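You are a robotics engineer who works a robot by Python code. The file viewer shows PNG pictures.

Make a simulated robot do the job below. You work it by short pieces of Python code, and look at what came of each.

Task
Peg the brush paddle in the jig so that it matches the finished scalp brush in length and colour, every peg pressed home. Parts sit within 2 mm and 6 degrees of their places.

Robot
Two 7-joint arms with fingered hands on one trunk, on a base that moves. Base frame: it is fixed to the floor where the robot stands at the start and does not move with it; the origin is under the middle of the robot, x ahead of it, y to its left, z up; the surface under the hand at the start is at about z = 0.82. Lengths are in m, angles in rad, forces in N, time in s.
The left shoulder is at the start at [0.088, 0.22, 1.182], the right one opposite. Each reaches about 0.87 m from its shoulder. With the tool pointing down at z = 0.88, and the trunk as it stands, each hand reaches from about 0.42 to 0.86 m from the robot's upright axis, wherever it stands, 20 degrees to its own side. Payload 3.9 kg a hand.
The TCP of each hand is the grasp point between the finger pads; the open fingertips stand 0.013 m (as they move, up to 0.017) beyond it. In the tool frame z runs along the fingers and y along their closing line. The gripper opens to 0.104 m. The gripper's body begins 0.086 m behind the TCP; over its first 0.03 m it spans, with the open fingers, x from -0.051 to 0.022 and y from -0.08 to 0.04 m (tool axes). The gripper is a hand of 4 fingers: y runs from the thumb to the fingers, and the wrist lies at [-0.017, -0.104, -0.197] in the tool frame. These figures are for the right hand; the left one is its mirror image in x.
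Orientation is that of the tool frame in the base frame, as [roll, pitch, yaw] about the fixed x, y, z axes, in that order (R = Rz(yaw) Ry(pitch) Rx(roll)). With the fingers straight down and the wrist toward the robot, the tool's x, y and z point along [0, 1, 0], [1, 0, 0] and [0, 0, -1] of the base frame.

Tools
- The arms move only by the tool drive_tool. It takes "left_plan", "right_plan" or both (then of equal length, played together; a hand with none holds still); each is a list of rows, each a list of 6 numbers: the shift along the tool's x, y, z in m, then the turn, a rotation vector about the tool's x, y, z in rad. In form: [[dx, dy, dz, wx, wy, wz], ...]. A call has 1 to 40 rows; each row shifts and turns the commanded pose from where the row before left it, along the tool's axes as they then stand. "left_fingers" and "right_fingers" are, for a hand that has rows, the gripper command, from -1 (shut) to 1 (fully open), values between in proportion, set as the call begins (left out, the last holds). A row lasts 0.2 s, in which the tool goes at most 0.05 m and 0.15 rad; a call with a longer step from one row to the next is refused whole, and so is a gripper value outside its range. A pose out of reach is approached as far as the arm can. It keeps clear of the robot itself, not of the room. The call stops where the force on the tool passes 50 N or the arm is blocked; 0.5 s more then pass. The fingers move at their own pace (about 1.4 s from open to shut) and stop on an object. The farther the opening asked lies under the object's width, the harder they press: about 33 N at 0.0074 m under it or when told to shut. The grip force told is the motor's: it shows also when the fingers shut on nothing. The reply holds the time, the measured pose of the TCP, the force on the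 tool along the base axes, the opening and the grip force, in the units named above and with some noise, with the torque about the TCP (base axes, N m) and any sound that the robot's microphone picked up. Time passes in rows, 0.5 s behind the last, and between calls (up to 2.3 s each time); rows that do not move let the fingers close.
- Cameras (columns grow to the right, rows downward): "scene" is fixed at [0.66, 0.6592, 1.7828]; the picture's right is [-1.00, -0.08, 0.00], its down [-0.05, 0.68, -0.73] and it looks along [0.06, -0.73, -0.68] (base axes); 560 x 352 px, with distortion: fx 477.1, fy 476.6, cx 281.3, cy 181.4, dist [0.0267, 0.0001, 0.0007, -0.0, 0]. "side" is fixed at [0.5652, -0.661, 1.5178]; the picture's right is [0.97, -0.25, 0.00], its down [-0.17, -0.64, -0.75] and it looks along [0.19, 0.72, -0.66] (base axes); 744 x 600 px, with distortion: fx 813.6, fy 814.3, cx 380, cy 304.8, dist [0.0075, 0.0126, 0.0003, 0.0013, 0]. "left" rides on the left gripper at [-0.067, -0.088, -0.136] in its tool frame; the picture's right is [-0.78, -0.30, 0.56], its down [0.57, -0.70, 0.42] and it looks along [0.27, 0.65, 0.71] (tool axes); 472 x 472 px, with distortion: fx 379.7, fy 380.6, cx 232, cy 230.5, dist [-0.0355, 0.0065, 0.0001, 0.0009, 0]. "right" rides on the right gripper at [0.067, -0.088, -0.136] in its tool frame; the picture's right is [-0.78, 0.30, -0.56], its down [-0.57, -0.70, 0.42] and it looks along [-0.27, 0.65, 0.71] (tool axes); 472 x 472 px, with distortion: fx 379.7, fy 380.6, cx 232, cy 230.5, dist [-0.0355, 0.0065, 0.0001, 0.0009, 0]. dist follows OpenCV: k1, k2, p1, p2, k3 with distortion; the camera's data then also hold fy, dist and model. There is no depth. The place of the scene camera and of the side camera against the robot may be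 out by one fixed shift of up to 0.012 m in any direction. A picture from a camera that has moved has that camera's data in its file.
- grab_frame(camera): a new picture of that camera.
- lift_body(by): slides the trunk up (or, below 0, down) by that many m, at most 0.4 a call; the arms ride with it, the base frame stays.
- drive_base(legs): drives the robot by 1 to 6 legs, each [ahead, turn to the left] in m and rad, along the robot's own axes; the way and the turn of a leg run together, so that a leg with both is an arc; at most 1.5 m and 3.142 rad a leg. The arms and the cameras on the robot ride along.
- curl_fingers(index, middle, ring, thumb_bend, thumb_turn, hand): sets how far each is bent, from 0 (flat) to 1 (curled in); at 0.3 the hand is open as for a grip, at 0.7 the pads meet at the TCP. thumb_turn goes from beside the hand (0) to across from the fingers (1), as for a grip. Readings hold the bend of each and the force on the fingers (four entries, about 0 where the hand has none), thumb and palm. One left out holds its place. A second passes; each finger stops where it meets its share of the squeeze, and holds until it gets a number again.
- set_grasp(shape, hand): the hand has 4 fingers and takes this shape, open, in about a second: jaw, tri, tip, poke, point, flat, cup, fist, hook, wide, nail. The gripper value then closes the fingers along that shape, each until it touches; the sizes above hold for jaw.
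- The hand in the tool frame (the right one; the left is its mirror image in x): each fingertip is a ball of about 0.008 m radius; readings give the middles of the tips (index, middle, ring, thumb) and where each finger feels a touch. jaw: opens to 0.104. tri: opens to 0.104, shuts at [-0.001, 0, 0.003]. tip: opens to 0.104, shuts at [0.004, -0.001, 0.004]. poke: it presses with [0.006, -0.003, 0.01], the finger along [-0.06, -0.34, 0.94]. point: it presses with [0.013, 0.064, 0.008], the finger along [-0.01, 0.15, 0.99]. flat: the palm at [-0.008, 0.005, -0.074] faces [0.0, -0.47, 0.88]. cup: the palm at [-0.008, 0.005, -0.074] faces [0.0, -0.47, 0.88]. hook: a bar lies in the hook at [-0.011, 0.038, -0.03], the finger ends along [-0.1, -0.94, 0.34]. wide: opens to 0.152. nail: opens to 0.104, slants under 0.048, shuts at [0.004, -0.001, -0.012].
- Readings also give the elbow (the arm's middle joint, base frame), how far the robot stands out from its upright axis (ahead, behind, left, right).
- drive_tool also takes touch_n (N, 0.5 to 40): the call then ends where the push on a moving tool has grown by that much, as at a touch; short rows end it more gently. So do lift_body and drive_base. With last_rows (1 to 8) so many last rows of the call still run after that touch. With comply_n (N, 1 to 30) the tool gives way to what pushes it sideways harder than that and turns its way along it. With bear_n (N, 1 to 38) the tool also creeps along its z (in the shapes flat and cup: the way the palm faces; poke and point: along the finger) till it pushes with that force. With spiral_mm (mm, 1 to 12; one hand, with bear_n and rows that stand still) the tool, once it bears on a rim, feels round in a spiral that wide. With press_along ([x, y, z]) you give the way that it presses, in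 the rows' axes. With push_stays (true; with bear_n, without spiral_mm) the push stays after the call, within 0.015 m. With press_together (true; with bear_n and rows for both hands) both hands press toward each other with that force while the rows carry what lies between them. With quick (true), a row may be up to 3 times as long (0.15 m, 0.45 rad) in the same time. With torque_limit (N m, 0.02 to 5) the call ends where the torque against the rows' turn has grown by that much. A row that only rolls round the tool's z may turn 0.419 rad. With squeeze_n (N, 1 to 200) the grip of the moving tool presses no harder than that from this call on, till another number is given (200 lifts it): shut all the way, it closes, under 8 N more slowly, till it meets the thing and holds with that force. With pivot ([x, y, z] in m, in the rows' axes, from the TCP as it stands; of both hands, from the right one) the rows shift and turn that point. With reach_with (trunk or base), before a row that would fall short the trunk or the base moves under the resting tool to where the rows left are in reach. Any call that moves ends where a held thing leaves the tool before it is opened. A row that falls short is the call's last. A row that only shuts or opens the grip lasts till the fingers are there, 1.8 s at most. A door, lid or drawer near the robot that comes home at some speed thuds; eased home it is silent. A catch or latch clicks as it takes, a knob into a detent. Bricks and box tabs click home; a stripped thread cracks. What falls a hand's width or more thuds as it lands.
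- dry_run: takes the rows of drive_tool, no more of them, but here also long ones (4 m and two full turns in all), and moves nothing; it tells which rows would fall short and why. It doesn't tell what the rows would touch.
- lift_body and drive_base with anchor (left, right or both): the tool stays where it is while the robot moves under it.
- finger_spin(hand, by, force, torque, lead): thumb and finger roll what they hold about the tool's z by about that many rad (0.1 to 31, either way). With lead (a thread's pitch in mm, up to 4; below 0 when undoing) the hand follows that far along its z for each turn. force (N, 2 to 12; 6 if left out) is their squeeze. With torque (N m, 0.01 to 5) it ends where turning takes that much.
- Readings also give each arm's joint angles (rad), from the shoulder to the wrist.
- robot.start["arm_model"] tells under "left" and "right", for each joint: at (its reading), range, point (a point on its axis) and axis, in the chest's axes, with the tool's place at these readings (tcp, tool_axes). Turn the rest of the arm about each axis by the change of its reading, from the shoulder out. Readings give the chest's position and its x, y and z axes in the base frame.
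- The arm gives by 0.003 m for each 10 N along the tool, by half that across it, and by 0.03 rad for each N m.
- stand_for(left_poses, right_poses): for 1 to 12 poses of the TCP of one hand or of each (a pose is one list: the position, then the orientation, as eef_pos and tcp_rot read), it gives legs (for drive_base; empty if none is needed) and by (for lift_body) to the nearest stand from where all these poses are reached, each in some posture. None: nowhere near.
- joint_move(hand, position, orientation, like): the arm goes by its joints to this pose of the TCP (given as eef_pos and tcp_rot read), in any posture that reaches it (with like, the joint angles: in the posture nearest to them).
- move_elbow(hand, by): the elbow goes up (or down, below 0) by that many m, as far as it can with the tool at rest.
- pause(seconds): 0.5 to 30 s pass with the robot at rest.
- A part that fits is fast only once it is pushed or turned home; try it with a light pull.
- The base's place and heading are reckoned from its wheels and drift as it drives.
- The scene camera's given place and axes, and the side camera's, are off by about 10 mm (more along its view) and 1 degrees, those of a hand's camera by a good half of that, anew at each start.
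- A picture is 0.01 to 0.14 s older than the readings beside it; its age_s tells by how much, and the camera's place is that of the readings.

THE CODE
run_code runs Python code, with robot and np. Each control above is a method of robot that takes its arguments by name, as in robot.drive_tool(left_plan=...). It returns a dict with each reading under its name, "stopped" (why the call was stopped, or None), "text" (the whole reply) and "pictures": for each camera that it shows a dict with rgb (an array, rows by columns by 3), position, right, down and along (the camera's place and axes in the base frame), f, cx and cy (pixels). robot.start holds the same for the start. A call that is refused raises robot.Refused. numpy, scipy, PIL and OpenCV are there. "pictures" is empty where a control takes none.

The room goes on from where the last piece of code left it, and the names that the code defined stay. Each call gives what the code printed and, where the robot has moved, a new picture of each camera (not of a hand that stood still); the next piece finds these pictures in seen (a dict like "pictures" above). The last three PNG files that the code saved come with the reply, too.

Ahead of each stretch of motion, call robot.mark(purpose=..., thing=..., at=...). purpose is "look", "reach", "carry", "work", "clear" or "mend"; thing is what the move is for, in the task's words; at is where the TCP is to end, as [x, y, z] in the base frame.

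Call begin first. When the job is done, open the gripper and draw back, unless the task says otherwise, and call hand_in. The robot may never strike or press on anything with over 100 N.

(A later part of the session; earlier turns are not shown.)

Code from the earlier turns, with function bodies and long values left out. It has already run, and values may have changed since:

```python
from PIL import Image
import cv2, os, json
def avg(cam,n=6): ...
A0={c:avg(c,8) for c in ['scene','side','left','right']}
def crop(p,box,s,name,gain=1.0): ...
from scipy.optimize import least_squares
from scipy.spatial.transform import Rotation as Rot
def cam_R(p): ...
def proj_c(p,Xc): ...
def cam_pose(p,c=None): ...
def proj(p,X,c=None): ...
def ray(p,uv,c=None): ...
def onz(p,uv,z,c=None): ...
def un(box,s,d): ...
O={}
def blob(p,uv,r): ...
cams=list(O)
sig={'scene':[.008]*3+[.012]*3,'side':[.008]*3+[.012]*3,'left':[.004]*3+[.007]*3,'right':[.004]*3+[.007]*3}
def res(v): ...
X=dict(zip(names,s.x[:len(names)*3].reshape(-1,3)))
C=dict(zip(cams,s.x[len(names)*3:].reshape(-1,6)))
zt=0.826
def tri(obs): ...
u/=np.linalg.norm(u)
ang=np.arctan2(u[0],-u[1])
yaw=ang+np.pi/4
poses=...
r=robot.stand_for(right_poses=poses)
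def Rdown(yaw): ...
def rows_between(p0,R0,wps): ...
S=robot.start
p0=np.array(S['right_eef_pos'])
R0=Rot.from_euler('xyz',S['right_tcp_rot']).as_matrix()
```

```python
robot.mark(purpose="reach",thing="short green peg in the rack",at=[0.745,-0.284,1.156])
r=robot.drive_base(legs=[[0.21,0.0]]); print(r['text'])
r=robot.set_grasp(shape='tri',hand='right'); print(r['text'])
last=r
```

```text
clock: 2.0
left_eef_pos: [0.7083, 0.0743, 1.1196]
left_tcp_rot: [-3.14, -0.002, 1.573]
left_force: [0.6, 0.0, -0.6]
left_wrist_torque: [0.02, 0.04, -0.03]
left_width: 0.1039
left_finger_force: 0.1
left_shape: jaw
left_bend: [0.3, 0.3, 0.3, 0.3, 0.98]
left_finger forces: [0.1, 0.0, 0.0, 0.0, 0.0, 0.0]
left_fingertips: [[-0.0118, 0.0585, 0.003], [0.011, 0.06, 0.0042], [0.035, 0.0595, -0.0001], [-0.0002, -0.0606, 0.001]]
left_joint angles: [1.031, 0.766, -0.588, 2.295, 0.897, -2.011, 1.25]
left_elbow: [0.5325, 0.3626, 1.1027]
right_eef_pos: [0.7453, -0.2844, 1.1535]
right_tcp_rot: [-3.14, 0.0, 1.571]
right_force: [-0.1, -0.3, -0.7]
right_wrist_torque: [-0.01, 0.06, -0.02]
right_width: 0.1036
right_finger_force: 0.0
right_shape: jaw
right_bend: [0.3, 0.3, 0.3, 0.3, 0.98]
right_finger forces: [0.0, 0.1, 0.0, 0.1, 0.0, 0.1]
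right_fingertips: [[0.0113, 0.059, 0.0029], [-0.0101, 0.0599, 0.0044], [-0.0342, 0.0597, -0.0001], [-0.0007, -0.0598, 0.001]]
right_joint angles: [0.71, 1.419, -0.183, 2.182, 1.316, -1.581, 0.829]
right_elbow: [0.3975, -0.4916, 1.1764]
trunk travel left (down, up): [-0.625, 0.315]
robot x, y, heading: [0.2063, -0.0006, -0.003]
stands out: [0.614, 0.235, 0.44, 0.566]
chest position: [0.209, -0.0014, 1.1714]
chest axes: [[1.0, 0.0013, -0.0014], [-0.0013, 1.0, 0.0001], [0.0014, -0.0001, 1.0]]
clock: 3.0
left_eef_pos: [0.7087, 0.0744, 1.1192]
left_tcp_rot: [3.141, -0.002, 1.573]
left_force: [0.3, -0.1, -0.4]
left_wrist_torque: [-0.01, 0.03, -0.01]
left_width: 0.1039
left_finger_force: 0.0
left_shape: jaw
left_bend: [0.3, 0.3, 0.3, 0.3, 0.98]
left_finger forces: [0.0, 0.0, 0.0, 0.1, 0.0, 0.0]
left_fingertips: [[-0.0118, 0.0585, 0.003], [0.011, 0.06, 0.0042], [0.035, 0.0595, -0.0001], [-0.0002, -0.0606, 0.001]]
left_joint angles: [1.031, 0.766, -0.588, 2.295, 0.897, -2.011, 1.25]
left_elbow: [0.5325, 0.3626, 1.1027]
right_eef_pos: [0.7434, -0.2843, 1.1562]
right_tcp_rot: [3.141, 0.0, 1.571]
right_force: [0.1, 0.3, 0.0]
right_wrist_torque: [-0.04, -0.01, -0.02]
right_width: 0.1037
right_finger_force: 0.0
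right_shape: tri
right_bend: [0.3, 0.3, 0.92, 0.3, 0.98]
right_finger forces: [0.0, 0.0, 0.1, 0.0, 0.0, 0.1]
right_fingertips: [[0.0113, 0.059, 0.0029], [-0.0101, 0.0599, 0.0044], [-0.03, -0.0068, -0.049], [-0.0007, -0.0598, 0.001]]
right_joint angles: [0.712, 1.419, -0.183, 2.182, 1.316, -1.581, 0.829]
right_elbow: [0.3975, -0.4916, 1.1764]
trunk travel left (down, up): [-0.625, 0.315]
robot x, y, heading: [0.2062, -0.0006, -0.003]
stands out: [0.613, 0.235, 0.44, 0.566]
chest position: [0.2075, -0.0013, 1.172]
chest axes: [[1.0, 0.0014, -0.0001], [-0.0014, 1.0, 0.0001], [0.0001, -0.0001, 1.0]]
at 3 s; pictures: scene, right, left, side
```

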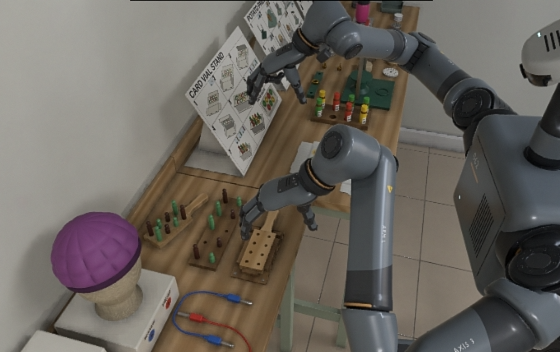

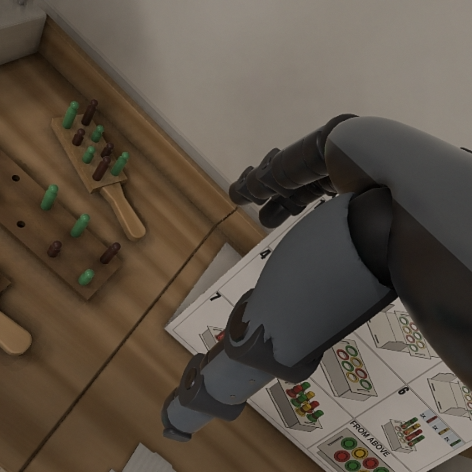

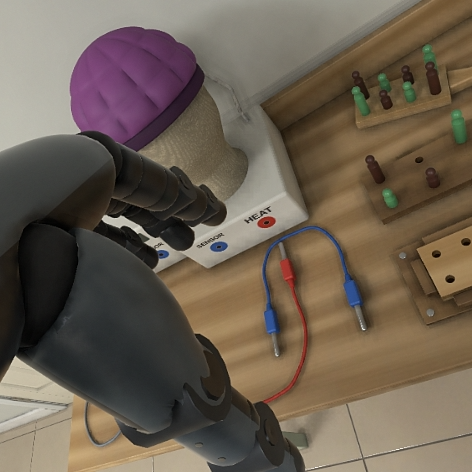

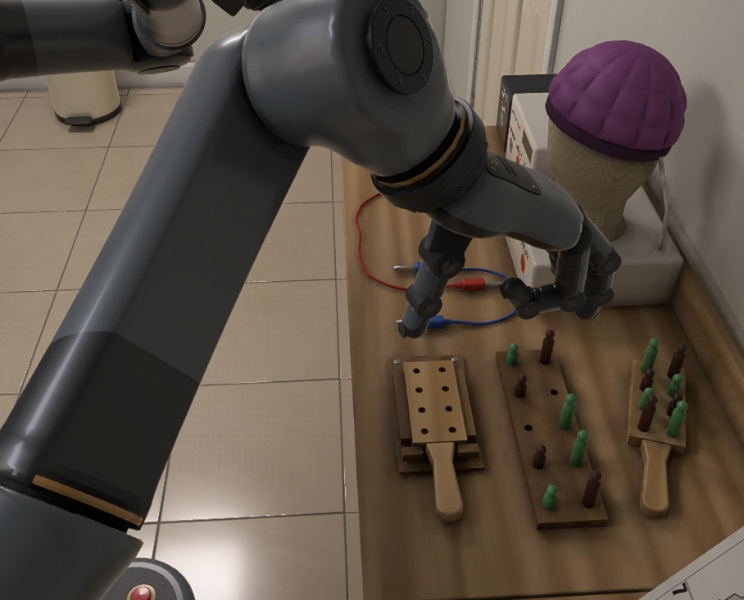

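```python
A1={c:avg(c,6) for c in ['scene','side','left','right']}
crop(A1['side'],(380,180,640,360),5,'a.png',2.0)
crop(A1['scene'],(230,30,330,120),10,'b.png',1.8)
rs=[robot.grab_frame(camera='right') for i in range(8)]
print(rs[0].keys())
for q in rs: print(q.get('right_eef_pos'),q.get('right_tcp_rot'),q['pictures']['right']['position'],q['pictures']['right']['along'])
```

```text
dict_keys(['stopped', 'text', 'taken', 'pictures'])
None None [ 0.6546 -0.2166  1.2923] [ 0.6492 -0.2653 -0.7129]
None None [ 0.6546 -0.2166  1.2923] [ 0.6492 -0.2653 -0.7129]
None None [ 0.6546 -0.2166  1.2923] [ 0.6492 -0.2653 -0.7129]
None None [ 0.6546 -0.2166  1.2923] [ 0.6492 -0.2653 -0.7129]
None None [ 0.6546 -0.2166  1.2923] [ 0.6492 -0.2653 -0.7129]
None None [ 0.6546 -0.2166  1.2923] [ 0.6492 -0.2653 -0.7129]
None None [ 0.6546 -0.2166  1.2923] [ 0.6492 -0.2653 -0.7129]
None None [ 0.6546 -0.2166  1.2923] [ 0.6492 -0.2653 -0.7129]
at 3 s; pictures: a.png, b.png
```

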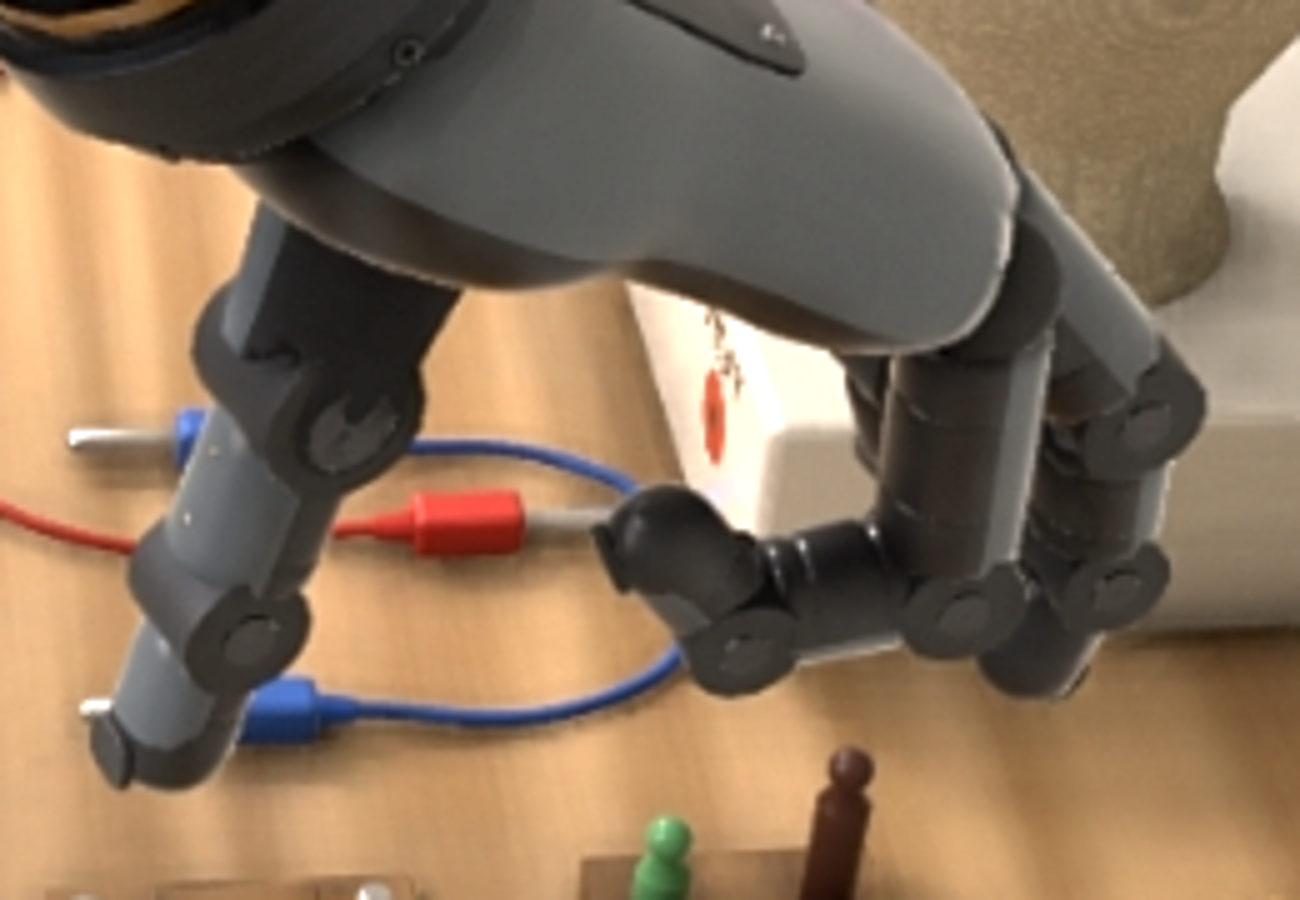

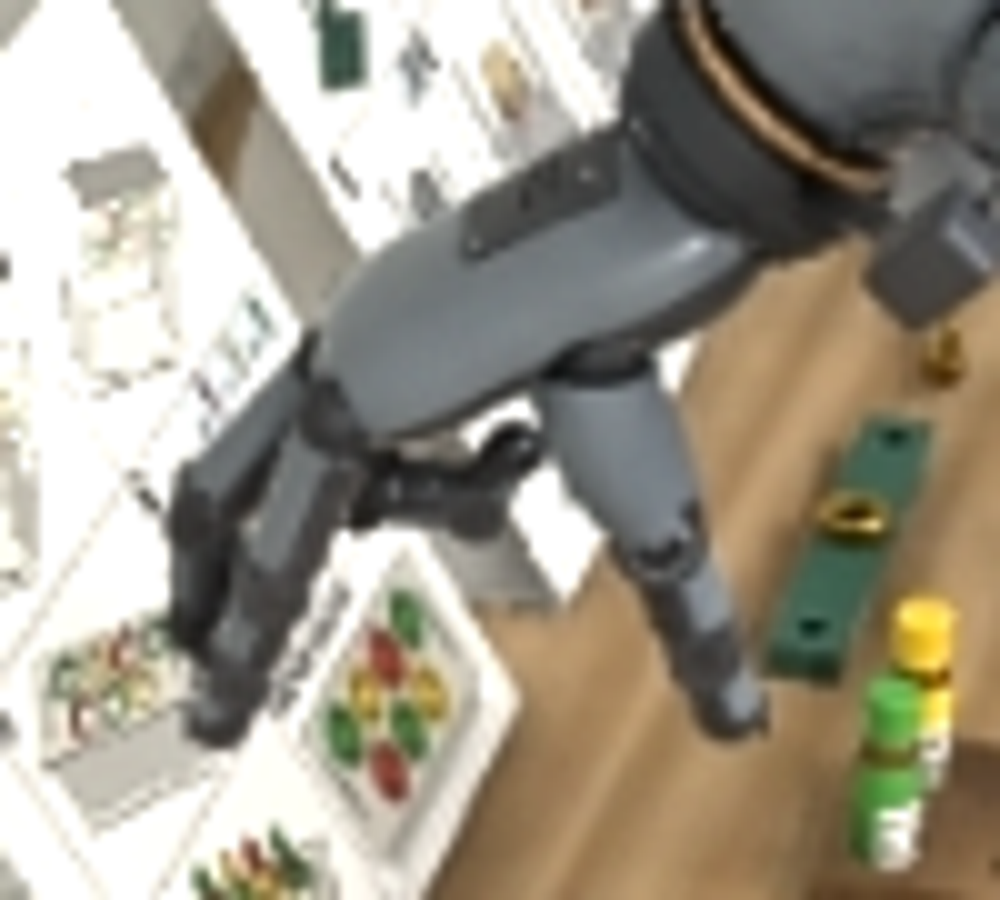

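```python
pT=np.array(last['right_eef_pos']); RT=Rot.from_euler('xyz',last['right_tcp_rot']).as_matrix()
tips=np.array(last['right_fingertips'])@RT.T+pT
pp=(proj(A1['side'],tips,C['side'])-[380,180]+.5)*5-.5; print(pp)
def onx(uv,xt):
    t,d=ray(A1['side'],np.array([380,180])+(np.array(uv)+.5)/5-.5,C['side']); t=RT.T@(t-pT); d=RT.T@d
    return t+d*(xt-t[0])/d[0]
print('ring tip',onx((670,540),-0.030),'mid tip',onx((1035,645),-0.0101),'thumb',onx((170,735),-0.0007))
print('ring dip',onx((742,648),-0.041),'pip',onx((965,607),-0.043))
print('mid dip',onx((1115,590),-0.020),'pip',onx((1145,420),-0.021))
print('thumb ip',onx((250,635),-0.011),'mp',onx((345,435),-0.013))
for c in ['right','left']:
    p=A1[c]; R,t=cam_pose(p); q=np.array(last[c+'_eef_pos']); Q=Rot.from_euler('xyz',last[c+'_tcp_rot']).as_matrix()
    print(c,Q.T@(t-q),Q.T@R)
    p=A0[c]; R,t=cam_pose(p); q=np.array(S[c+'_eef_pos']); Q=Rot.from_euler('xyz',S[c+'_tcp_rot']).as_matrix()
    print(c,Q.T@(t-q),Q.T@R)
```

```text
[[ 960.3118  564.1052]
 [1031.3325  670.955 ]
 [ 664.5043  531.1054]
 [ 156.8652  750.0149]]
ring tip [-0.03   -0.0059 -0.0474] mid tip [-0.0101  0.0596 -0.0003] thumb [-0.0007 -0.0581 -0.0013]
ring dip [-0.041   0.0001 -0.0384] pip [-0.043   0.0275 -0.0409]
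mid dip [-0.02    0.0629 -0.0174] pip [-0.021   0.0606 -0.0465]
thumb ip [-0.011  -0.0516 -0.0258] mp [-0.013  -0.0418 -0.0571]
right [ 0.0677 -0.0887 -0.1362] [[-0.7763 -0.5718 -0.2654]
 [ 0.295  -0.7015  0.6487]
 [-0.5571  0.4253  0.7133]]
right [ 0.0677 -0.088  -0.1353] [[-0.7752 -0.5739 -0.2641]
 [ 0.2976 -0.7006  0.6485]
 [-0.5572  0.4241  0.7139]]
left [-0.0685 -0.0879 -0.1379] [[-0.7757  0.5733  0.2637]
 [-0.2975 -0.7007  0.6485]
 [ 0.5566  0.4246  0.7141]]
left [-0.0671 -0.0866 -0.1361] [[-0.7764  0.5721  0.2643]
 [-0.2968 -0.7019  0.6475]
 [ 0.556   0.4243  0.7148]]
at 3 s; pictures: none, as the robot has not moved
```

```python
from scipy.interpolate import PchipInterpolator
from scipy.spatial.transform import Slerp
MOUNT=[]
def rd_pose(r): return np.array(r['right_eef_pos'],float),Rot.from_euler('xyz',r['right_tcp_rot']).as_matrix()
def add_mount(r,p):
    q,Q=rd_pose(r); R,t=cam_pose(p); MOUNT.append((Q.T@(t-q),Q.T@R))
add_mount(robot.start,A0['right']); add_mount(last,A1['right'])
def mount():
    return np.mean([m[0] for m in MOUNT],0),Rot.from_matrix([m[1] for m in MOUNT]).mean().as_matrix()
def tcp_of(p):
    tm,Rm=mount(); R,t=cam_pose(p); Q=R@Rm.T; return t-Q@tm,Q
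def now():
    return tcp_of(robot.grab_frame(camera='right')['pictures']['right'])
def Rt(a,tilt=0):  # a: pinch axis angle from the paddle's cross direction, deg
    return Rdown(ang+np.radians(a))@Rot.from_rotvec([0,-np.radians(tilt),0]).as_matrix()
def path(p0,R0,pts,R1,v=0.2,w=0.6,rot_span=(0,1),ease=True,nmin=2):
    P=np.array([p0]+list(pts),float)
    # rounded polyline (Chaikin), ends kept
    for it in range(4):
        if len(P)<3: break
        N=[P[0]]
        for i in range(len(P)-1):
            a,b=P[i],P[i+1]
            if i>0: N.append(.75*a+.25*b)
            if i<len(P)-2: N.append(.25*a+.75*b)
        N.append(P[-1]); P=np.array(N)
    s=np.r_[0,np.cumsum(np.linalg.norm(np.diff(P,axis=0),axis=1))]+np.arange(len(P))*1e-9; L=s[-1]
    rv=Rot.from_matrix(R0.T@R1).as_rotvec(); th=np.linalg.norm(rv)/(rot_span[1]-rot_span[0])
    k=1.5 if ease else 1.0
    n=int(max(nmin,np.ceil(k*L/(v*0.2)),np.ceil(k*th/(w*0.2))))
    out=[]
    for i in range(1,n+1):
        f=i/n; f=f*f*(3-2*f) if ease else f
        g=np.clip((f-rot_span[0])/(rot_span[1]-rot_span[0]),0,1)
        out.append((np.array([np.interp(f*L,s,P[:,j]) for j in range(3)]),R0@Rot.from_rotvec(rv*g).as_matrix()))
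    return out
def gv(w): return float(np.clip(2*w/0.104-1,-1,1))
def brief(r):
    print('stopped',r['stopped'],'| t',r['clock'])
    for k in ['eef_pos','tcp_rot','force','wrist_torque','width','finger_force','finger forces','fingertips']: print('  ',k,r['right_'+k])
    ex=[l for l in r['text'].split('\n') if not l.startswith(('left_','right_','clock','trunk','robot x','stands','chest'))]
    if ex: print('  ',ex)
LOG=[]
def go(pts,R1,fingers=None,v=0.2,w=0.6,rot_span=(0,1),ease=True,nmin=2,still=0,quiet=False,**kw):
    global last
    p0,R0=now()
    wps=path(p0,R0,pts,R1,v,w,rot_span,ease,nmin)
    rows=rows_between(p0,R0,wps)+[[0.]*6]*still
    if fingers is not None: kw['right_fingers']=fingers
    last=robot.drive_tool(right_plan=rows,**kw)
    p=robot.grab_frame(camera='right')['pictures']['right']; add_mount(last,p); LOG.append(last)
    q,Q=tcp_of(p)
    if not quiet: brief(last)
    print('   at',q,'err mm',np.round((q-np.array(pts[-1]))*1e3,1),'rot err deg',np.round(np.degrees(Rot.from_matrix(R1.T@Q).as_rotvec()),2))
    return last
hov=X['R40']+[0,0,0.065]
p0,R0=now()
mid=p0+0.55*(hov-p0)+[0,0.0,0.0]
robot.mark(purpose="reach",thing="short green peg in the rack",at=[float(a) for a in hov])
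Rm=R0@Rot.from_rotvec(Rot.from_matrix(R0.T@Rt(55,5)).as_rotvec()*0.75).as_matrix()
go([mid],Rm,fingers=gv(0.028),v=0.22,w=0.7)
A2={c:avg(c,6) for c in ['side','right']}; L2=last
go([hov],Rt(55,5),v=0.2)
A3={c:avg(c,6) for c in ['side','right','scene']}; L3=last
crop(A2['right'],(0,0,472,472),2,'a.png',1.5)
crop(A3['right'],(0,0,472,472),2,'b.png',1.5)
```

```text
stopped None | t 4.8
   eef_pos [0.8025, -0.2555, 1.0268]
   tcp_rot [3.136, 0.065, 2.156]
   force [0.1, 0.6, 0.2]
   wrist_torque [0.01, 0.01, 0.01]
   width 0.0251
   finger_force 0.0
   finger forces [0.1, 0.0, 0.0, 0.0, 0.0, 0.1]
   fingertips [[0.0078, 0.0175, 0.0035], [-0.0109, 0.0186, 0.0029], [-0.0302, -0.0074, -0.055], [0.0008, -0.0149, 0.0013]]
   ["right joints allow a turn about the tool's z of: [2.793, -3.142]"]
   at [ 0.8015 -0.2564  1.0283] err mm [-0.2 -0.2 -2.2] rot err deg [ 0.1   0.08 -0.25]
stopped None | t 6.3
   eef_pos [0.8492, -0.2344, 0.9284]
   tcp_rot [-3.139, 0.09, 2.349]
   force [0.1, -0.6, -0.3]
   wrist_torque [-0.02, 0.02, 0.0]
   width 0.0274
   finger_force 0.1
   finger forces [0.0, 0.0, 0.0, 0.1, 0.0, 0.1]
   fingertips [[0.0092, 0.0217, 0.0047], [-0.0106, 0.0224, 0.0032], [-0.0293, -0.0069, -0.0542], [0.0, -0.0219, 0.0033]]
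   ["right joints allow a turn about the tool's z of: [1.92, -1.92]"]
   at [ 0.8494 -0.2332  0.9288] err mm [-0.3 -0.1  1.6] rot err deg [ 0.1  -0.08 -0.12]
at 6 s; pictures: scene, right, side, a.png, b.png
```

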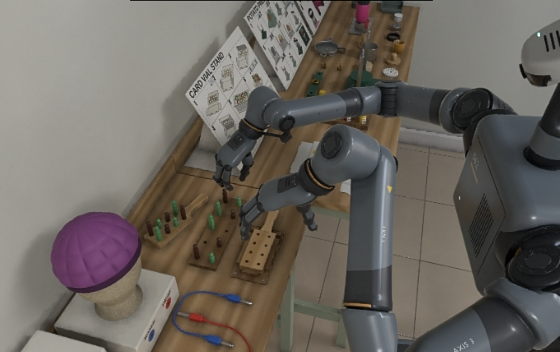

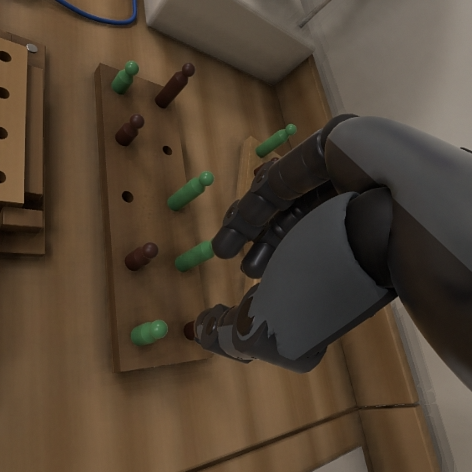

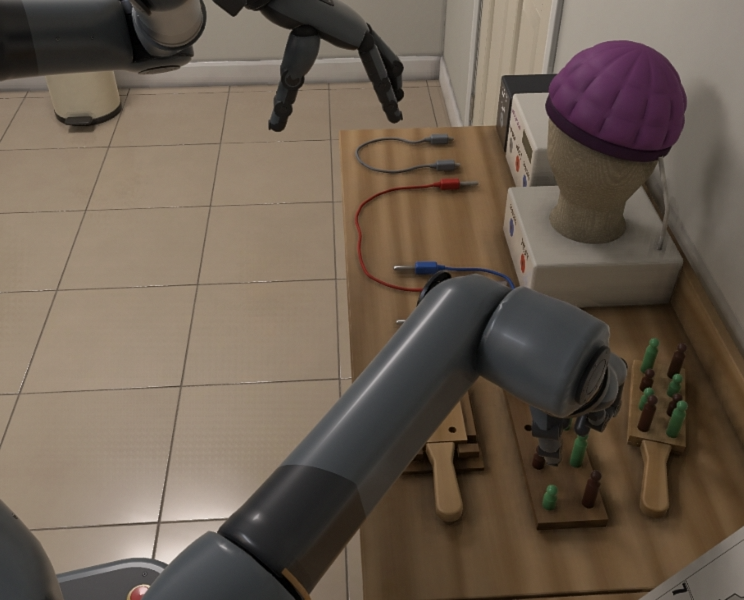

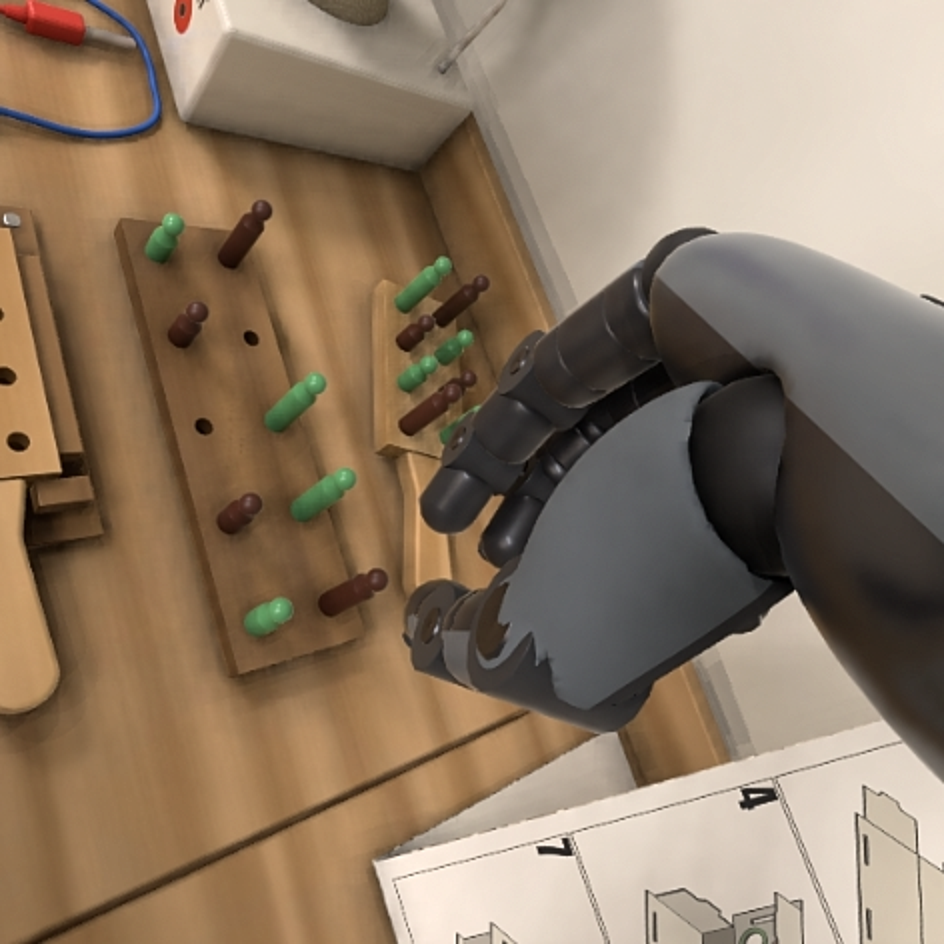

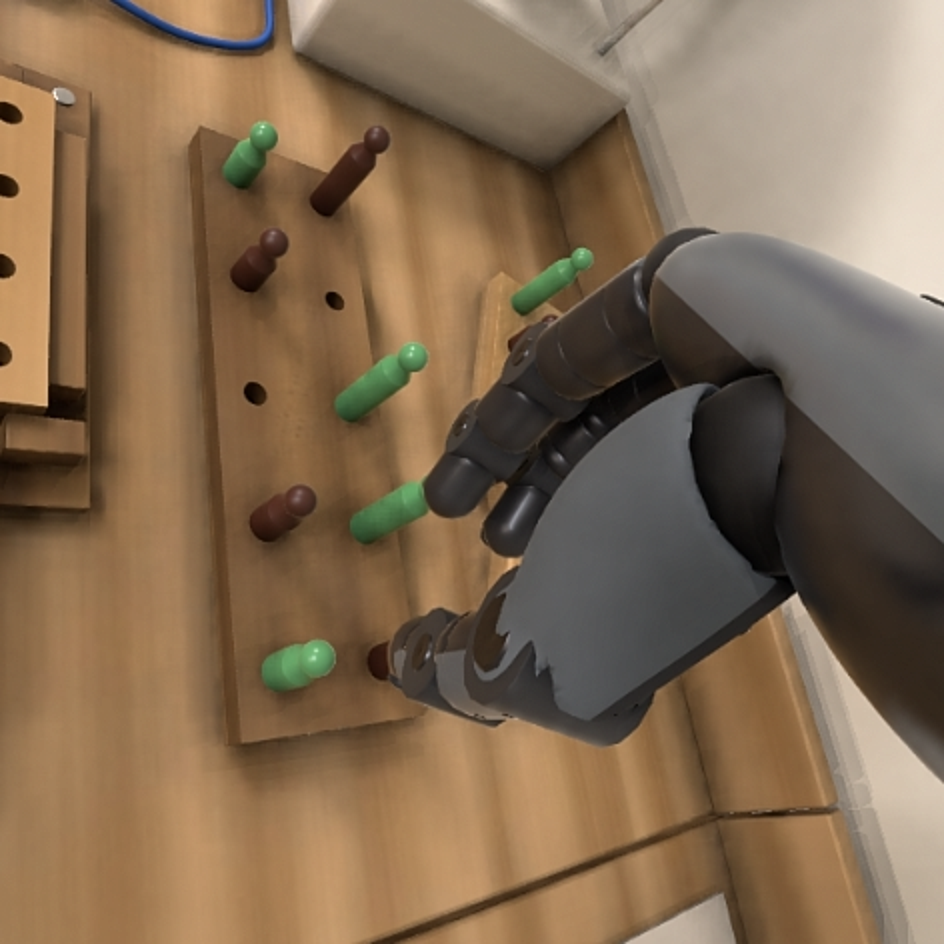

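```python
from scipy.ndimage import map_coordinates, gaussian_filter
def feat_img(p):
    if 'fi' not in p:
        a=p['rgbf'] if 'rgbf' in p else p['rgb'].astype(float)
        p['fi']=np.stack([gaussian_filter(a[...,i],0.5) for i in range(3)],-1)
    return p['fi']
def edges(p,uv,nrm,rng):
    im=feat_img(p); ts=np.arange(-rng,rng+.01,0.1)
    Pq=uv[:,None,:]+nrm[:,None,:]*ts[None,:,None]
    def samp(off):
        Q=Pq+nrm[:,None,:]*off
        return np.stack([map_coordinates(im[...,i],[Q[...,1],Q[...,0]],order=1,mode='nearest') for i in range(3)],-1)
    g=np.linalg.norm(samp(0.7)-samp(-0.7),axis=-1)
    g=gaussian_filter(g,(0,3)); j=g.argmax(1); gm=g.max(1)
    ok=(j>1)&(j<len(ts)-2)&(uv[:,0]>2)&(uv[:,1]>2)&(uv[:,0]<im.shape[1]-3)&(uv[:,1]<im.shape[0]-3)
    return ts[j],gm,ok
def contour(p,c,Xw,rad,kind,axis=np.array([0,0,1.]),arc=115):
    R,t=cam_pose(p,c)
    if kind=='hole':
        a=np.linspace(0,2*np.pi,48,endpoint=False); Pw=Xw+rad*np.c_[np.cos(a),np.sin(a),0*a]
    else:
        d=Xw-t; D=np.linalg.norm(d); d/=D; e1=axis-d*(axis@d); e1/=np.linalg.norm(e1); e2=np.cross(d,e1)
        a=np.radians(np.linspace(-arc,arc,41)); Pw=Xw-d*rad**2/D+rad*np.sqrt(1-(rad/D)**2)*(np.cos(a)[:,None]*e1+np.sin(a)[:,None]*e2)
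    uv=proj(p,Pw,c); c0=proj(p,Xw,c)[0]
    tg=np.gradient(uv,axis=0); n=np.c_[tg[:,1],-tg[:,0]]; n/=np.linalg.norm(n,axis=1)[:,None]; n*=np.sign(((uv-c0)*n).sum(1))[:,None]
    return uv,n,c0
def fitc(p,c,Xw,rad,kind,init=None,free=False,rngs=(3,1.8,1.5),**kw):
    uv,n,c0=contour(p,c,Xw,rad,kind,**kw); sh=np.zeros(2) if init is None else np.array(init)-c0; dr=0
    rp=np.mean(np.linalg.norm(uv-c0,axis=1))
    for rng in rngs:
        rng=min(rng,rp*0.75)
        e,g,ok=edges(p,uv+sh+n*dr,n,rng)
        if ok.sum()<12: return None
        Am=np.c_[n,np.ones(len(n))] if free else n; w=np.sqrt(np.clip(g/np.median(g[ok]),0,1.2))*ok
        ww=w.copy()
        for it in range(6):
            x=np.linalg.lstsq(Am*ww[:,None],e*ww,rcond=None)[0]; rr=e-Am@x; ww=w/np.sqrt(1+(rr/0.25)**2)
        sh=sh+x[:2]; dr+=x[2] if free else 0
    return c0+sh,rad*(1+dr/rp),np.median(np.abs(rr[ok])),ok.mean()
O2=un((0,0),2,dict(H21=(5,376),H31=(18,441),E11=(251,338),E20=(204,426),R00=(173,225),R01=(261,210),R10=(197,313),R21=(315,384),R30=(250,504),R31=(344,480),R40=(280,610),R41=(376,580),M00=(443,265),M01=(480,283),M10=(425,323),M11=(465,339),M20=(430,364),M30=(452,392)))
O3=un((0,0),2,dict(H01=(10,112),H11=(6,185),E11=(334,300),E20=(255,393),R00=(263,136),R01=(376,140),R10=(274,243),R21=(413,357),R30=(300,500),R40=(317,659),M00=(582,259)))
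for nm,p,Oo in [('2',A2['right'],O2),('3',A3['right'],O3)]:
    for k in Oo:
        f=fitc(p,C['right'],X[k],0.004 if k[0] in 'HE' else 0.0053,'hole' if k[0] in 'HE' else 'ball',init=Oo[k],free=True)
        print(nm,k,None if f is None else (np.round(f[0]-Oo[k],2),np.round(f[0]-proj(p,X[k],C['right'])[0],1),round(f[1]*1e3,2),round(f[2],2),round(f[3],2)))
print(np.array([m[0] for m in MOUNT]))
```

```text
2 H21 (array([-0.16, -0.14]), array([-2.5,  4. ]), np.float64(4.19), np.float64(0.05), np.float64(0.5))
2 H31 (array([-0.01,  0.14]), array([-2.5,  4.3]), np.float64(4.23), np.float64(0.03), np.float64(1.0))
2 E11 (array([-0.08, -0.08]), array([-1.6,  3.3]), np.float64(4.44), np.float64(0.1), np.float64(1.0))
2 E20 (array([-0.26,  0.05]), array([-1.8,  3.6]), np.float64(4.45), np.float64(0.07), np.float64(1.0))
2 R00 (array([-0.1 , -0.43]), array([-2. ,  3.4]), np.float64(5.27), np.float64(0.11), np.float64(0.95))
2 R01 (array([0.21, 0.04]), array([-1.9,  3.1]), np.float64(5.21), np.float64(0.02), np.float64(1.0))
2 R10 (array([ 1.28, -0.89]), array([-0.6,  3.5]), np.float64(4.08), np.float64(0.17), np.float64(0.98))
2 R21 (array([-0.07, -0.34]), array([-1.5,  3.9]), np.float64(5.26), np.float64(0.05), np.float64(0.88))
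2 R30 (array([-0.01, -0.19]), array([-2. ,  3.8]), np.float64(5.14), np.float64(0.01), np.float64(1.0))
2 R31 (array([ 0.26, -0.73]), array([-1.2,  4.2]), np.float64(5.25), np.float64(0.09), np.float64(0.98))
2 R40 (array([ 0.21, -0.01]), array([-1.4,  4.6]), np.float64(5.57), np.float64(0.1), np.float64(1.0))
2 R41 (array([ 0.04, -0.27]), array([-1.4,  4.2]), np.float64(5.21), np.float64(0.06), np.float64(1.0))
2 M00 (array([-0.17,  0.11]), array([-1.4,  3. ]), np.float64(5.14), np.float64(0.12), np.float64(1.0))
2 M01 (array([ 0.35, -0.05]), array([-1.5,  2.7]), np.float64(5.15), np.float64(0.08), np.float64(1.0))
2 M10 (array([ 0.75, -0.29]), array([-1.2,  2.9]), np.float64(5.09), np.float64(0.22), np.float64(0.98))
2 M11 (array([-0.11, -0.81]), array([-1.4,  2.9]), np.float64(4.77), np.float64(0.09), np.float64(0.78))
2 M20 (array([-0.35, -0.07]), array([-0.8,  3.1]), np.float64(5.12), np.float64(0.22), np.float64(0.93))
2 M30 (array([-1.03,  0.12]), array([-2. ,  2.8]), np.float64(6.0), np.float64(0.15), np.float64(0.88))
3 H01 (array([-1.01,  0.27]), array([-6.7,  3.6]), np.float64(4.24), np.float64(0.02), np.float64(0.56))
3 H11 (array([-1.24,  0.18]), array([-6.9,  4. ]), np.float64(4.27), np.float64(0.09), np.float64(0.48))
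3 E11 (array([0.23, 0.24]), array([-4.4,  3.8]), np.float64(4.47), np.float64(0.07), np.float64(1.0))
3 E20 (array([-0.04,  0.03]), array([-5.1,  4.3]), np.float64(4.54), np.float64(0.09), np.float64(1.0))
3 R00 (array([0.14, 0.05]), array([-5. ,  4.1]), np.float64(5.3), np.float64(0.12), np.float64(0.95))
3 R01 (array([ 0.26, -0.41]), array([-4.8,  3.7]), np.float64(5.14), np.float64(0.01), np.float64(0.9))
3 R10 (array([-0.15, -0.22]), array([-5.3,  4.5]), np.float64(5.18), np.float64(0.02), np.float64(0.83))
3 R21 (array([-0.21,  0.04]), array([-4.6,  5. ]), np.float64(5.19), np.float64(0.1), np.float64(0.93))
3 R30 (array([-0.09,  0.2 ]), array([-5.6,  5. ]), np.float64(5.14), np.float64(0.0), np.float64(1.0))
3 R40 (array([ 0.02, -0.5 ]), array([-5.3,  6.3]), np.float64(5.54), np.float64(0.1), np.float64(1.0))
3 M00 (array([-0.21,  0.01]), array([-4.1,  4. ]), np.float64(5.4), np.float64(0.1), np.float64(1.0))
[[ 0.0677 -0.088  -0.1353]
 [ 0.0677 -0.0887 -0.1362]
 [ 0.0672 -0.0902 -0.1381]
 [ 0.0684 -0.0877 -0.1372]]
at 6 s; pictures: none, as the robot has not moved
```

```python
VIEWS=[]  # dict(p,cam,pre,obs)
RH=0.0052
def rad_of(k): return (0.0042,'hole') if k[0]=='H' else (0.00445,'hole') if k[0]=='E' else (RH,'ball')
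def measure(p,c,keys,init=None,maxd=1.0,Xs=None):
    Xs=Xs or X; obs={}
    for k in keys:
        if k[0]=='S': continue
        rad,kind=rad_of(k); i0=init[k] if init else proj(p,Xs[k],c)[0]
        if not(3<i0[0]<p['rgb'].shape[1]-3 and 3<i0[1]<p['rgb'].shape[0]-3): continue
        f=fitc(p,c,Xs[k],rad,kind,init=i0,free=True,rngs=(max(2,maxd),1.5,1.2))
        if f is None: continue
        if np.linalg.norm(f[0]-i0)<maxd and abs(f[1]/rad-1)<0.1 and f[2]<0.16 and f[3]>0.75: obs[k]=(f[0],0.15 if kind=='hole' else 0.2)
    return obs
for c in cams:
    ob={k:(v,0.15 if k[0] in 'HE' else 0.4) for k,v in O[c].items() if k[0]!='S'}
    if c!='scene':
        m=measure(A0[c],C[c],[k for k in O[c] if k[0] in 'RM'],O[c],0.7); ob.update(m); print(c,len(m))
    VIEWS.append(dict(p=A0[c],cam=c,pre=True,obs=ob))
VIEWS.append(dict(p=A2['right'],cam='right',pre=False,obs=measure(A2['right'],C['right'],O2,O2)))
VIEWS.append(dict(p=A3['right'],cam='right',pre=False,obs=measure(A3['right'],C['right'],O3,O3)))
def fit_view(p,c,keys):
    # coarse common shift first
    sh=[]
    for k in keys:
        rad,kind=rad_of(k); i0=proj(p,X[k],c)[0]
        if not(6<i0[0]<466 and 6<i0[1]<466): continue
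        f=fitc(p,c,X[k],rad,kind,rngs=(3,2,1.5))
        if f is not None and f[2]<0.3: sh.append(f[0]-i0)
    sh=np.median(sh,0) if sh else np.zeros(2)
    init={k:proj(p,X[k],c)[0]+sh for k in keys}
    return measure(p,c,keys,init,1.5),sh
keys=[k for k in X if k[0]!='S']
for c in ['right','left']:
    ob,sh=fit_view(A1[c],C[c],keys); print(c,sh,list(ob)); VIEWS.append(dict(p=A1[c],cam=c,pre=False,obs=ob))
def overlay(p,c,pts,name,s=2,gain=1.5,box=None):
    box=box or (0,0,p['rgb'].shape[1],p['rgb'].shape[0])
    im=np.array(crop(p,box,s,name,gain)).copy()
    for q in pts:
        cv2.circle(im,tuple(int(round(16*a)) for a in (np.array(q)-box[:2]+.5)*s-.5),16,(255,255,0),-1,cv2.LINE_AA,4)
    Image.fromarray(im).save(name)
# fingertip contours
q,Q=tcp_of(A3['right']); tp=np.array(L3['right_fingertips'])@Q.T+q
pts=[]
for i in [0,1,3]:
    uv,n,c0=contour(A3['right'],None,tp[i],0.008,'ball',arc=180); pts+=list(uv)
overlay(A3['right'],None,pts,'a.png',6,2.2,(170,190,330,370))
overlay(A1['right'],None,[v[0] for v in VIEWS[-2]['obs'].values()],'b.png')
```

```text
side 14
left 10
right 7
right [2.3406 0.8211] ['E11', 'E20', 'M00', 'M01', 'M10', 'M21', 'M30', 'R21', 'R30', 'R40', 'R41']
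left [ 2.0229 -2.1271] ['E11', 'H00', 'H01', 'H11', 'M00', 'M01', 'M10', 'M11', 'M20', 'M21', 'M30', 'M31', 'R01', 'R10', 'R21']
at 6 s; pictures: a.png, b.png
```

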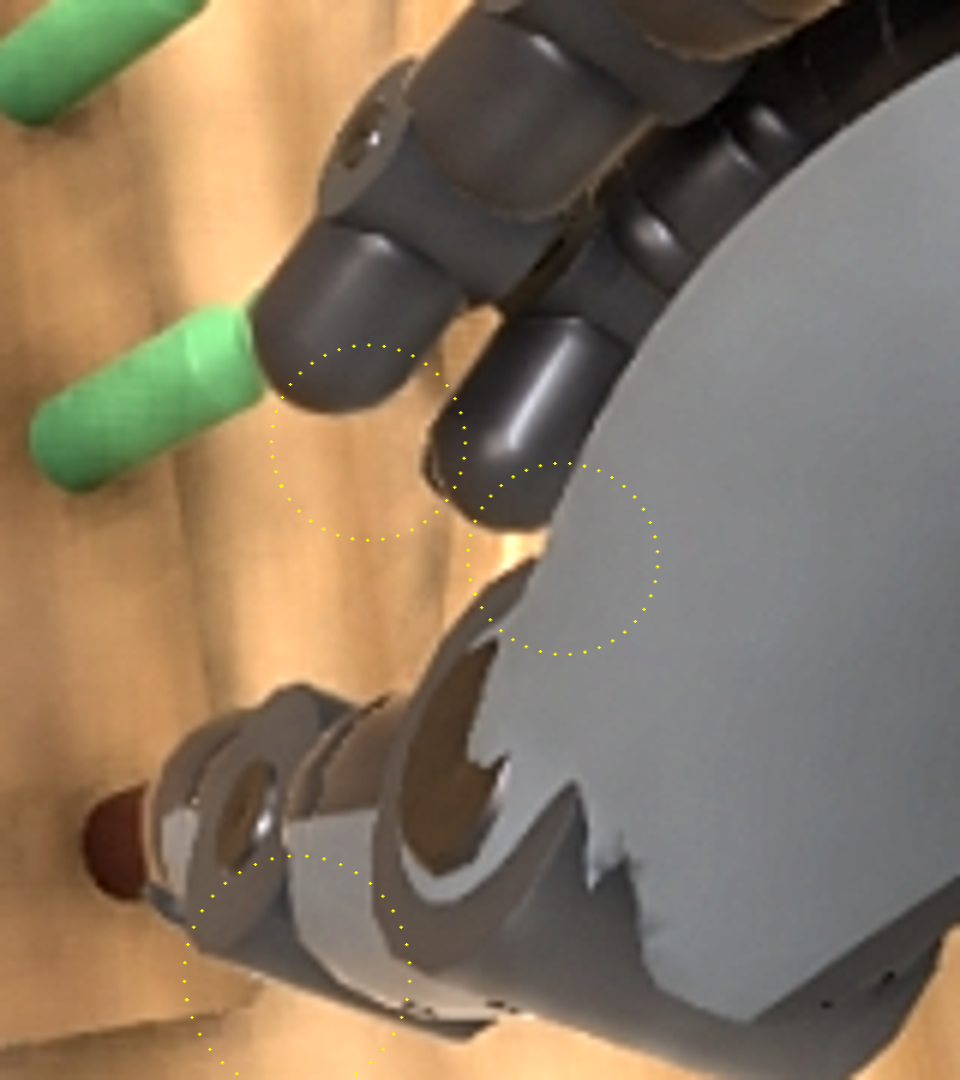

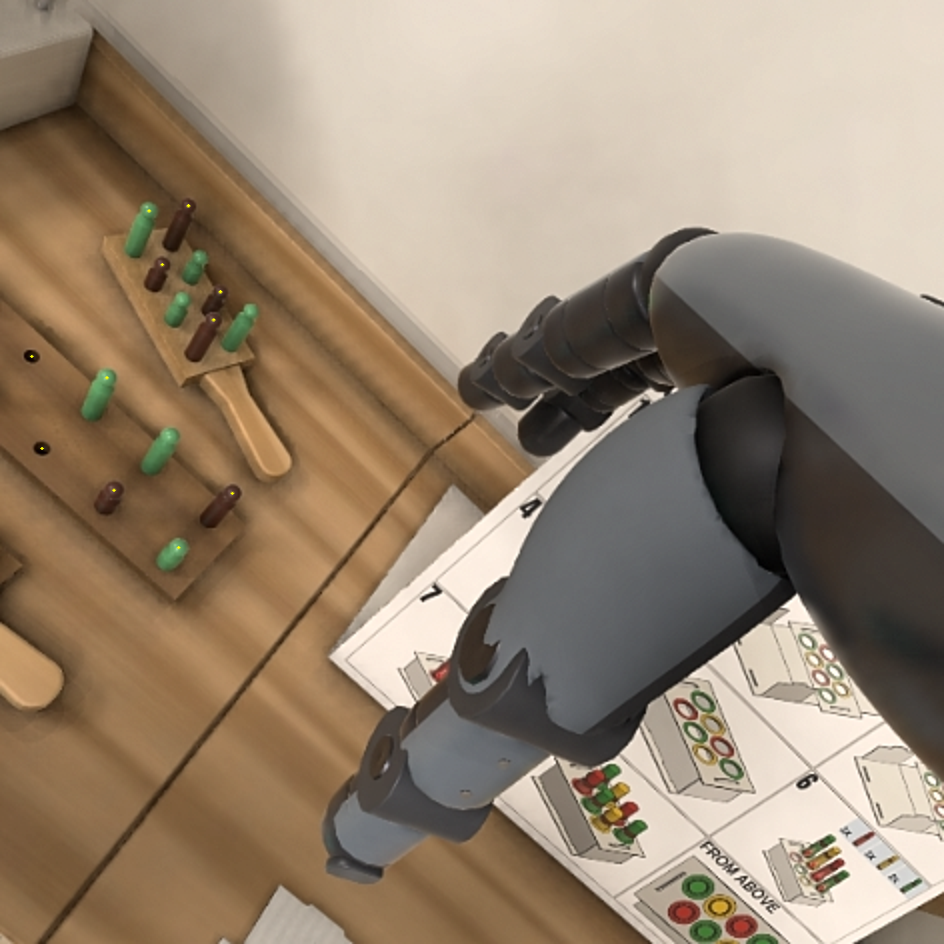

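```python
TIPOBS=[]  # (tip in tool frame, uv, sigma)
def view_pose(V,par):
    p=V['p']; R,t=cam_pose(p)
    if V['cam'] in('left','right'):
        if V['pre']:
            d=par['drift']; Rz=Rot.from_rotvec([0,0,d[2]]).as_matrix(); t=Rz@t+[d[0],d[1],0]; R=Rz@R
        e=par['v%d'%V['i']]; t=t+e[:3]; R=Rot.from_rotvec(e[3:]).as_matrix()@R
    c=par[V['cam']]; t=t+R@c[:3]; R=R@Rot.from_rotvec(c[3:]).as_matrix()
    return R,t
def tool_proj(Xt,c,p=None):
    tm,Rm=mount(); t=tm+Rm@c[:3]; R=Rm@Rot.from_rotvec(c[3:]).as_matrix()
    return proj_c(p or A3['right'],(np.atleast_2d(Xt)-t)@R)
def build(par):
    g=par['pad']; vv=np.array([np.cos(g[3]),np.sin(g[3]),0]); uu=np.array([np.sin(g[3]),-np.cos(g[3]),0]); Y={}
    for r in range(4):
        for c in range(2): Y['H%d%d'%(r,c)]=g[:3]+g[4]*r*uu+g[5]*c*vv
    g=par['rack']; vv=np.array([np.cos(g[3]),np.sin(g[3]),0]); uu=np.array([np.sin(g[3]),-np.cos(g[3]),0])
    for r in range(5):
        for c in range(2): Y['E%d%d'%(r,c)]=g[:3]+g[4]*r*uu+g[5]*c*vv
    for k in par:
        if k[0]=='R' and len(k)==3: Y[k]=Y['E'+k[1:]]+[par[k][0],par[k][1],par['hh'][int(k[2])]]
        if k[0]=='M': Y[k]=par[k]
    return Y
PAR=dict(pad=np.r_[X['H00'],ang,0.03,0.03],rack=np.r_[X['R00'][:2],0.8375,ang,0.05,0.04],hh=np.array([0.025,0.045]),drift=np.zeros(3),**{c:C[c].copy() for c in cams})
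for k in X:
    if k[0]=='R': PAR[k]=np.zeros(2)
    if k[0]=='M': PAR[k]=X[k].copy()
def ba(sv=(0.0004,0.0007),verbose=True):
    global PAR,X,C,COV
    for i,V in enumerate(VIEWS):
        V['i']=i
        if V['cam'] in('left','right'): PAR.setdefault('v%d'%i,np.zeros(6))
    ks=list(PAR); sz=np.cumsum([0]+[len(PAR[k]) for k in ks])
    def unp(x): return {k:x[sz[i]:sz[i+1]] for i,k in enumerate(ks)}
    def f(x,parts=False):
        par=unp(x); Y=build(par); r=[]
        for V in VIEWS:
            R,t=view_pose(V,par); kk=list(V['obs'])
            uv=proj_c(V['p'],(np.array([Y[k] for k in kk])-t)@R)
            r.append(((uv-np.array([V['obs'][k][0] for k in kk]))/np.array([V['obs'][k][1] for k in kk])[:,None]).ravel())
        if parts: return [round(float(np.sqrt(np.mean(a**2))),2) for a in r]
        for V in VIEWS:
            if V['cam'] in('left','right'): r.append(par['v%d'%V['i']]/np.array([sv[0]]*3+[sv[1]]*3))
        for c in cams: r.append(par[c]/(np.array(sig[c])*1.3))
        r.append(par['drift']/[.004,.004,.006]); r.append((par['pad'][4:]-0.03)/0.0005)
        for k in par:
            if k[0]=='R' and len(k)==3: r.append(par[k]/0.0006)
        for Xt,uv,sg in TIPOBS: r.append((tool_proj(Xt,par['right'])[0]-uv)/sg)
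        return np.concatenate(r)
    s=least_squares(f,np.concatenate([PAR[k] for k in ks]),x_scale=1e-3,loss='soft_l1',f_scale=2)
    PAR=unp(s.x); X.update(build(PAR)); C={c:PAR[c] for c in cams}
    sd=unp(np.sqrt(np.diag(np.linalg.inv(s.jac.T@s.jac))))
    if verbose:
        print(f(s.x,True))
        for k in ['pad','rack','hh','drift','right','side']: print(k,PAR[k],'+-',sd[k])
        print({k:np.round(PAR[k]*1e3,1) for k in PAR if k[0]=='R' and len(k)==3})
        for k in PAR:
            if k[0]=='v': print(k,np.round(PAR[k]*1e3,1))
ba()
q,Q=tcp_of(A3['right']); tp=np.array(L3['right_fingertips'])@Q.T+q
pts=[]
for i in [0,1,3]:
    uv,n,c0=contour(A3['right'],C['right'],tp[i],0.008,'ball',arc=180); pts+=list(uv)
overlay(A3['right'],None,pts,'a.png',6,2.2,(170,190,330,370))
```

```text
[0.44, 0.53, 0.62, 0.42, 0.43, 0.42, 0.61, 0.48]
pad [ 0.7685 -0.0392  0.8417 -0.1861  0.0299  0.03  ] +- [0.0012 0.0012 0.0041 0.005  0.0001 0.0001]
rack [ 0.8841 -0.0455  0.8329 -0.186   0.0499  0.0399] +- [0.0013 0.0014 0.0041 0.0054 0.0002 0.0002]
hh [0.0246 0.0445] +- [0.0002 0.0002]
drift [-0.0005 -0.0033  0.0008] +- [0.0008 0.0013 0.0008]
right [ 0.0027  0.007  -0.0076 -0.0132  0.0034 -0.0018] +- [0.0023 0.0017 0.0032 0.0032 0.0025 0.0037]
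side [-0.0016  0.0016 -0.0043  0.0053  0.0013 -0.0045] +- [0.0032 0.0031 0.0032 0.0017 0.004  0.0036]
{'R00': array([-0.1,  0. ]), 'R01': array([-0.1, -0.1]), 'R10': array([-0.1, -0.2]), 'R21': array([-0.2,  0. ]), 'R30': array([-0.1,  0. ]), 'R31': array([-0.1,  0. ]), 'R40': array([ 0., -0.]), 'R41': array([-0.1,  0. ])}
v1 [ 0.2 -0.2 -0.1 -0.2 -0.3 -0.1]
v2 [-0.2  0.2  0.3  0.3 -0.2  0.2]
v4 [ 0.   0.4 -0.1  0.3  0.2 -0.3]
v5 [ 0.1 -0.3  0.1  0.1 -0.4 -0.7]
v6 [ 0.1 -0.2 -0.2 -0.5  0.6  0.7]
v7 [-0.1  0.2  0.   0.1  0.3  0.1]
at 6 s; pictures: a.png
```

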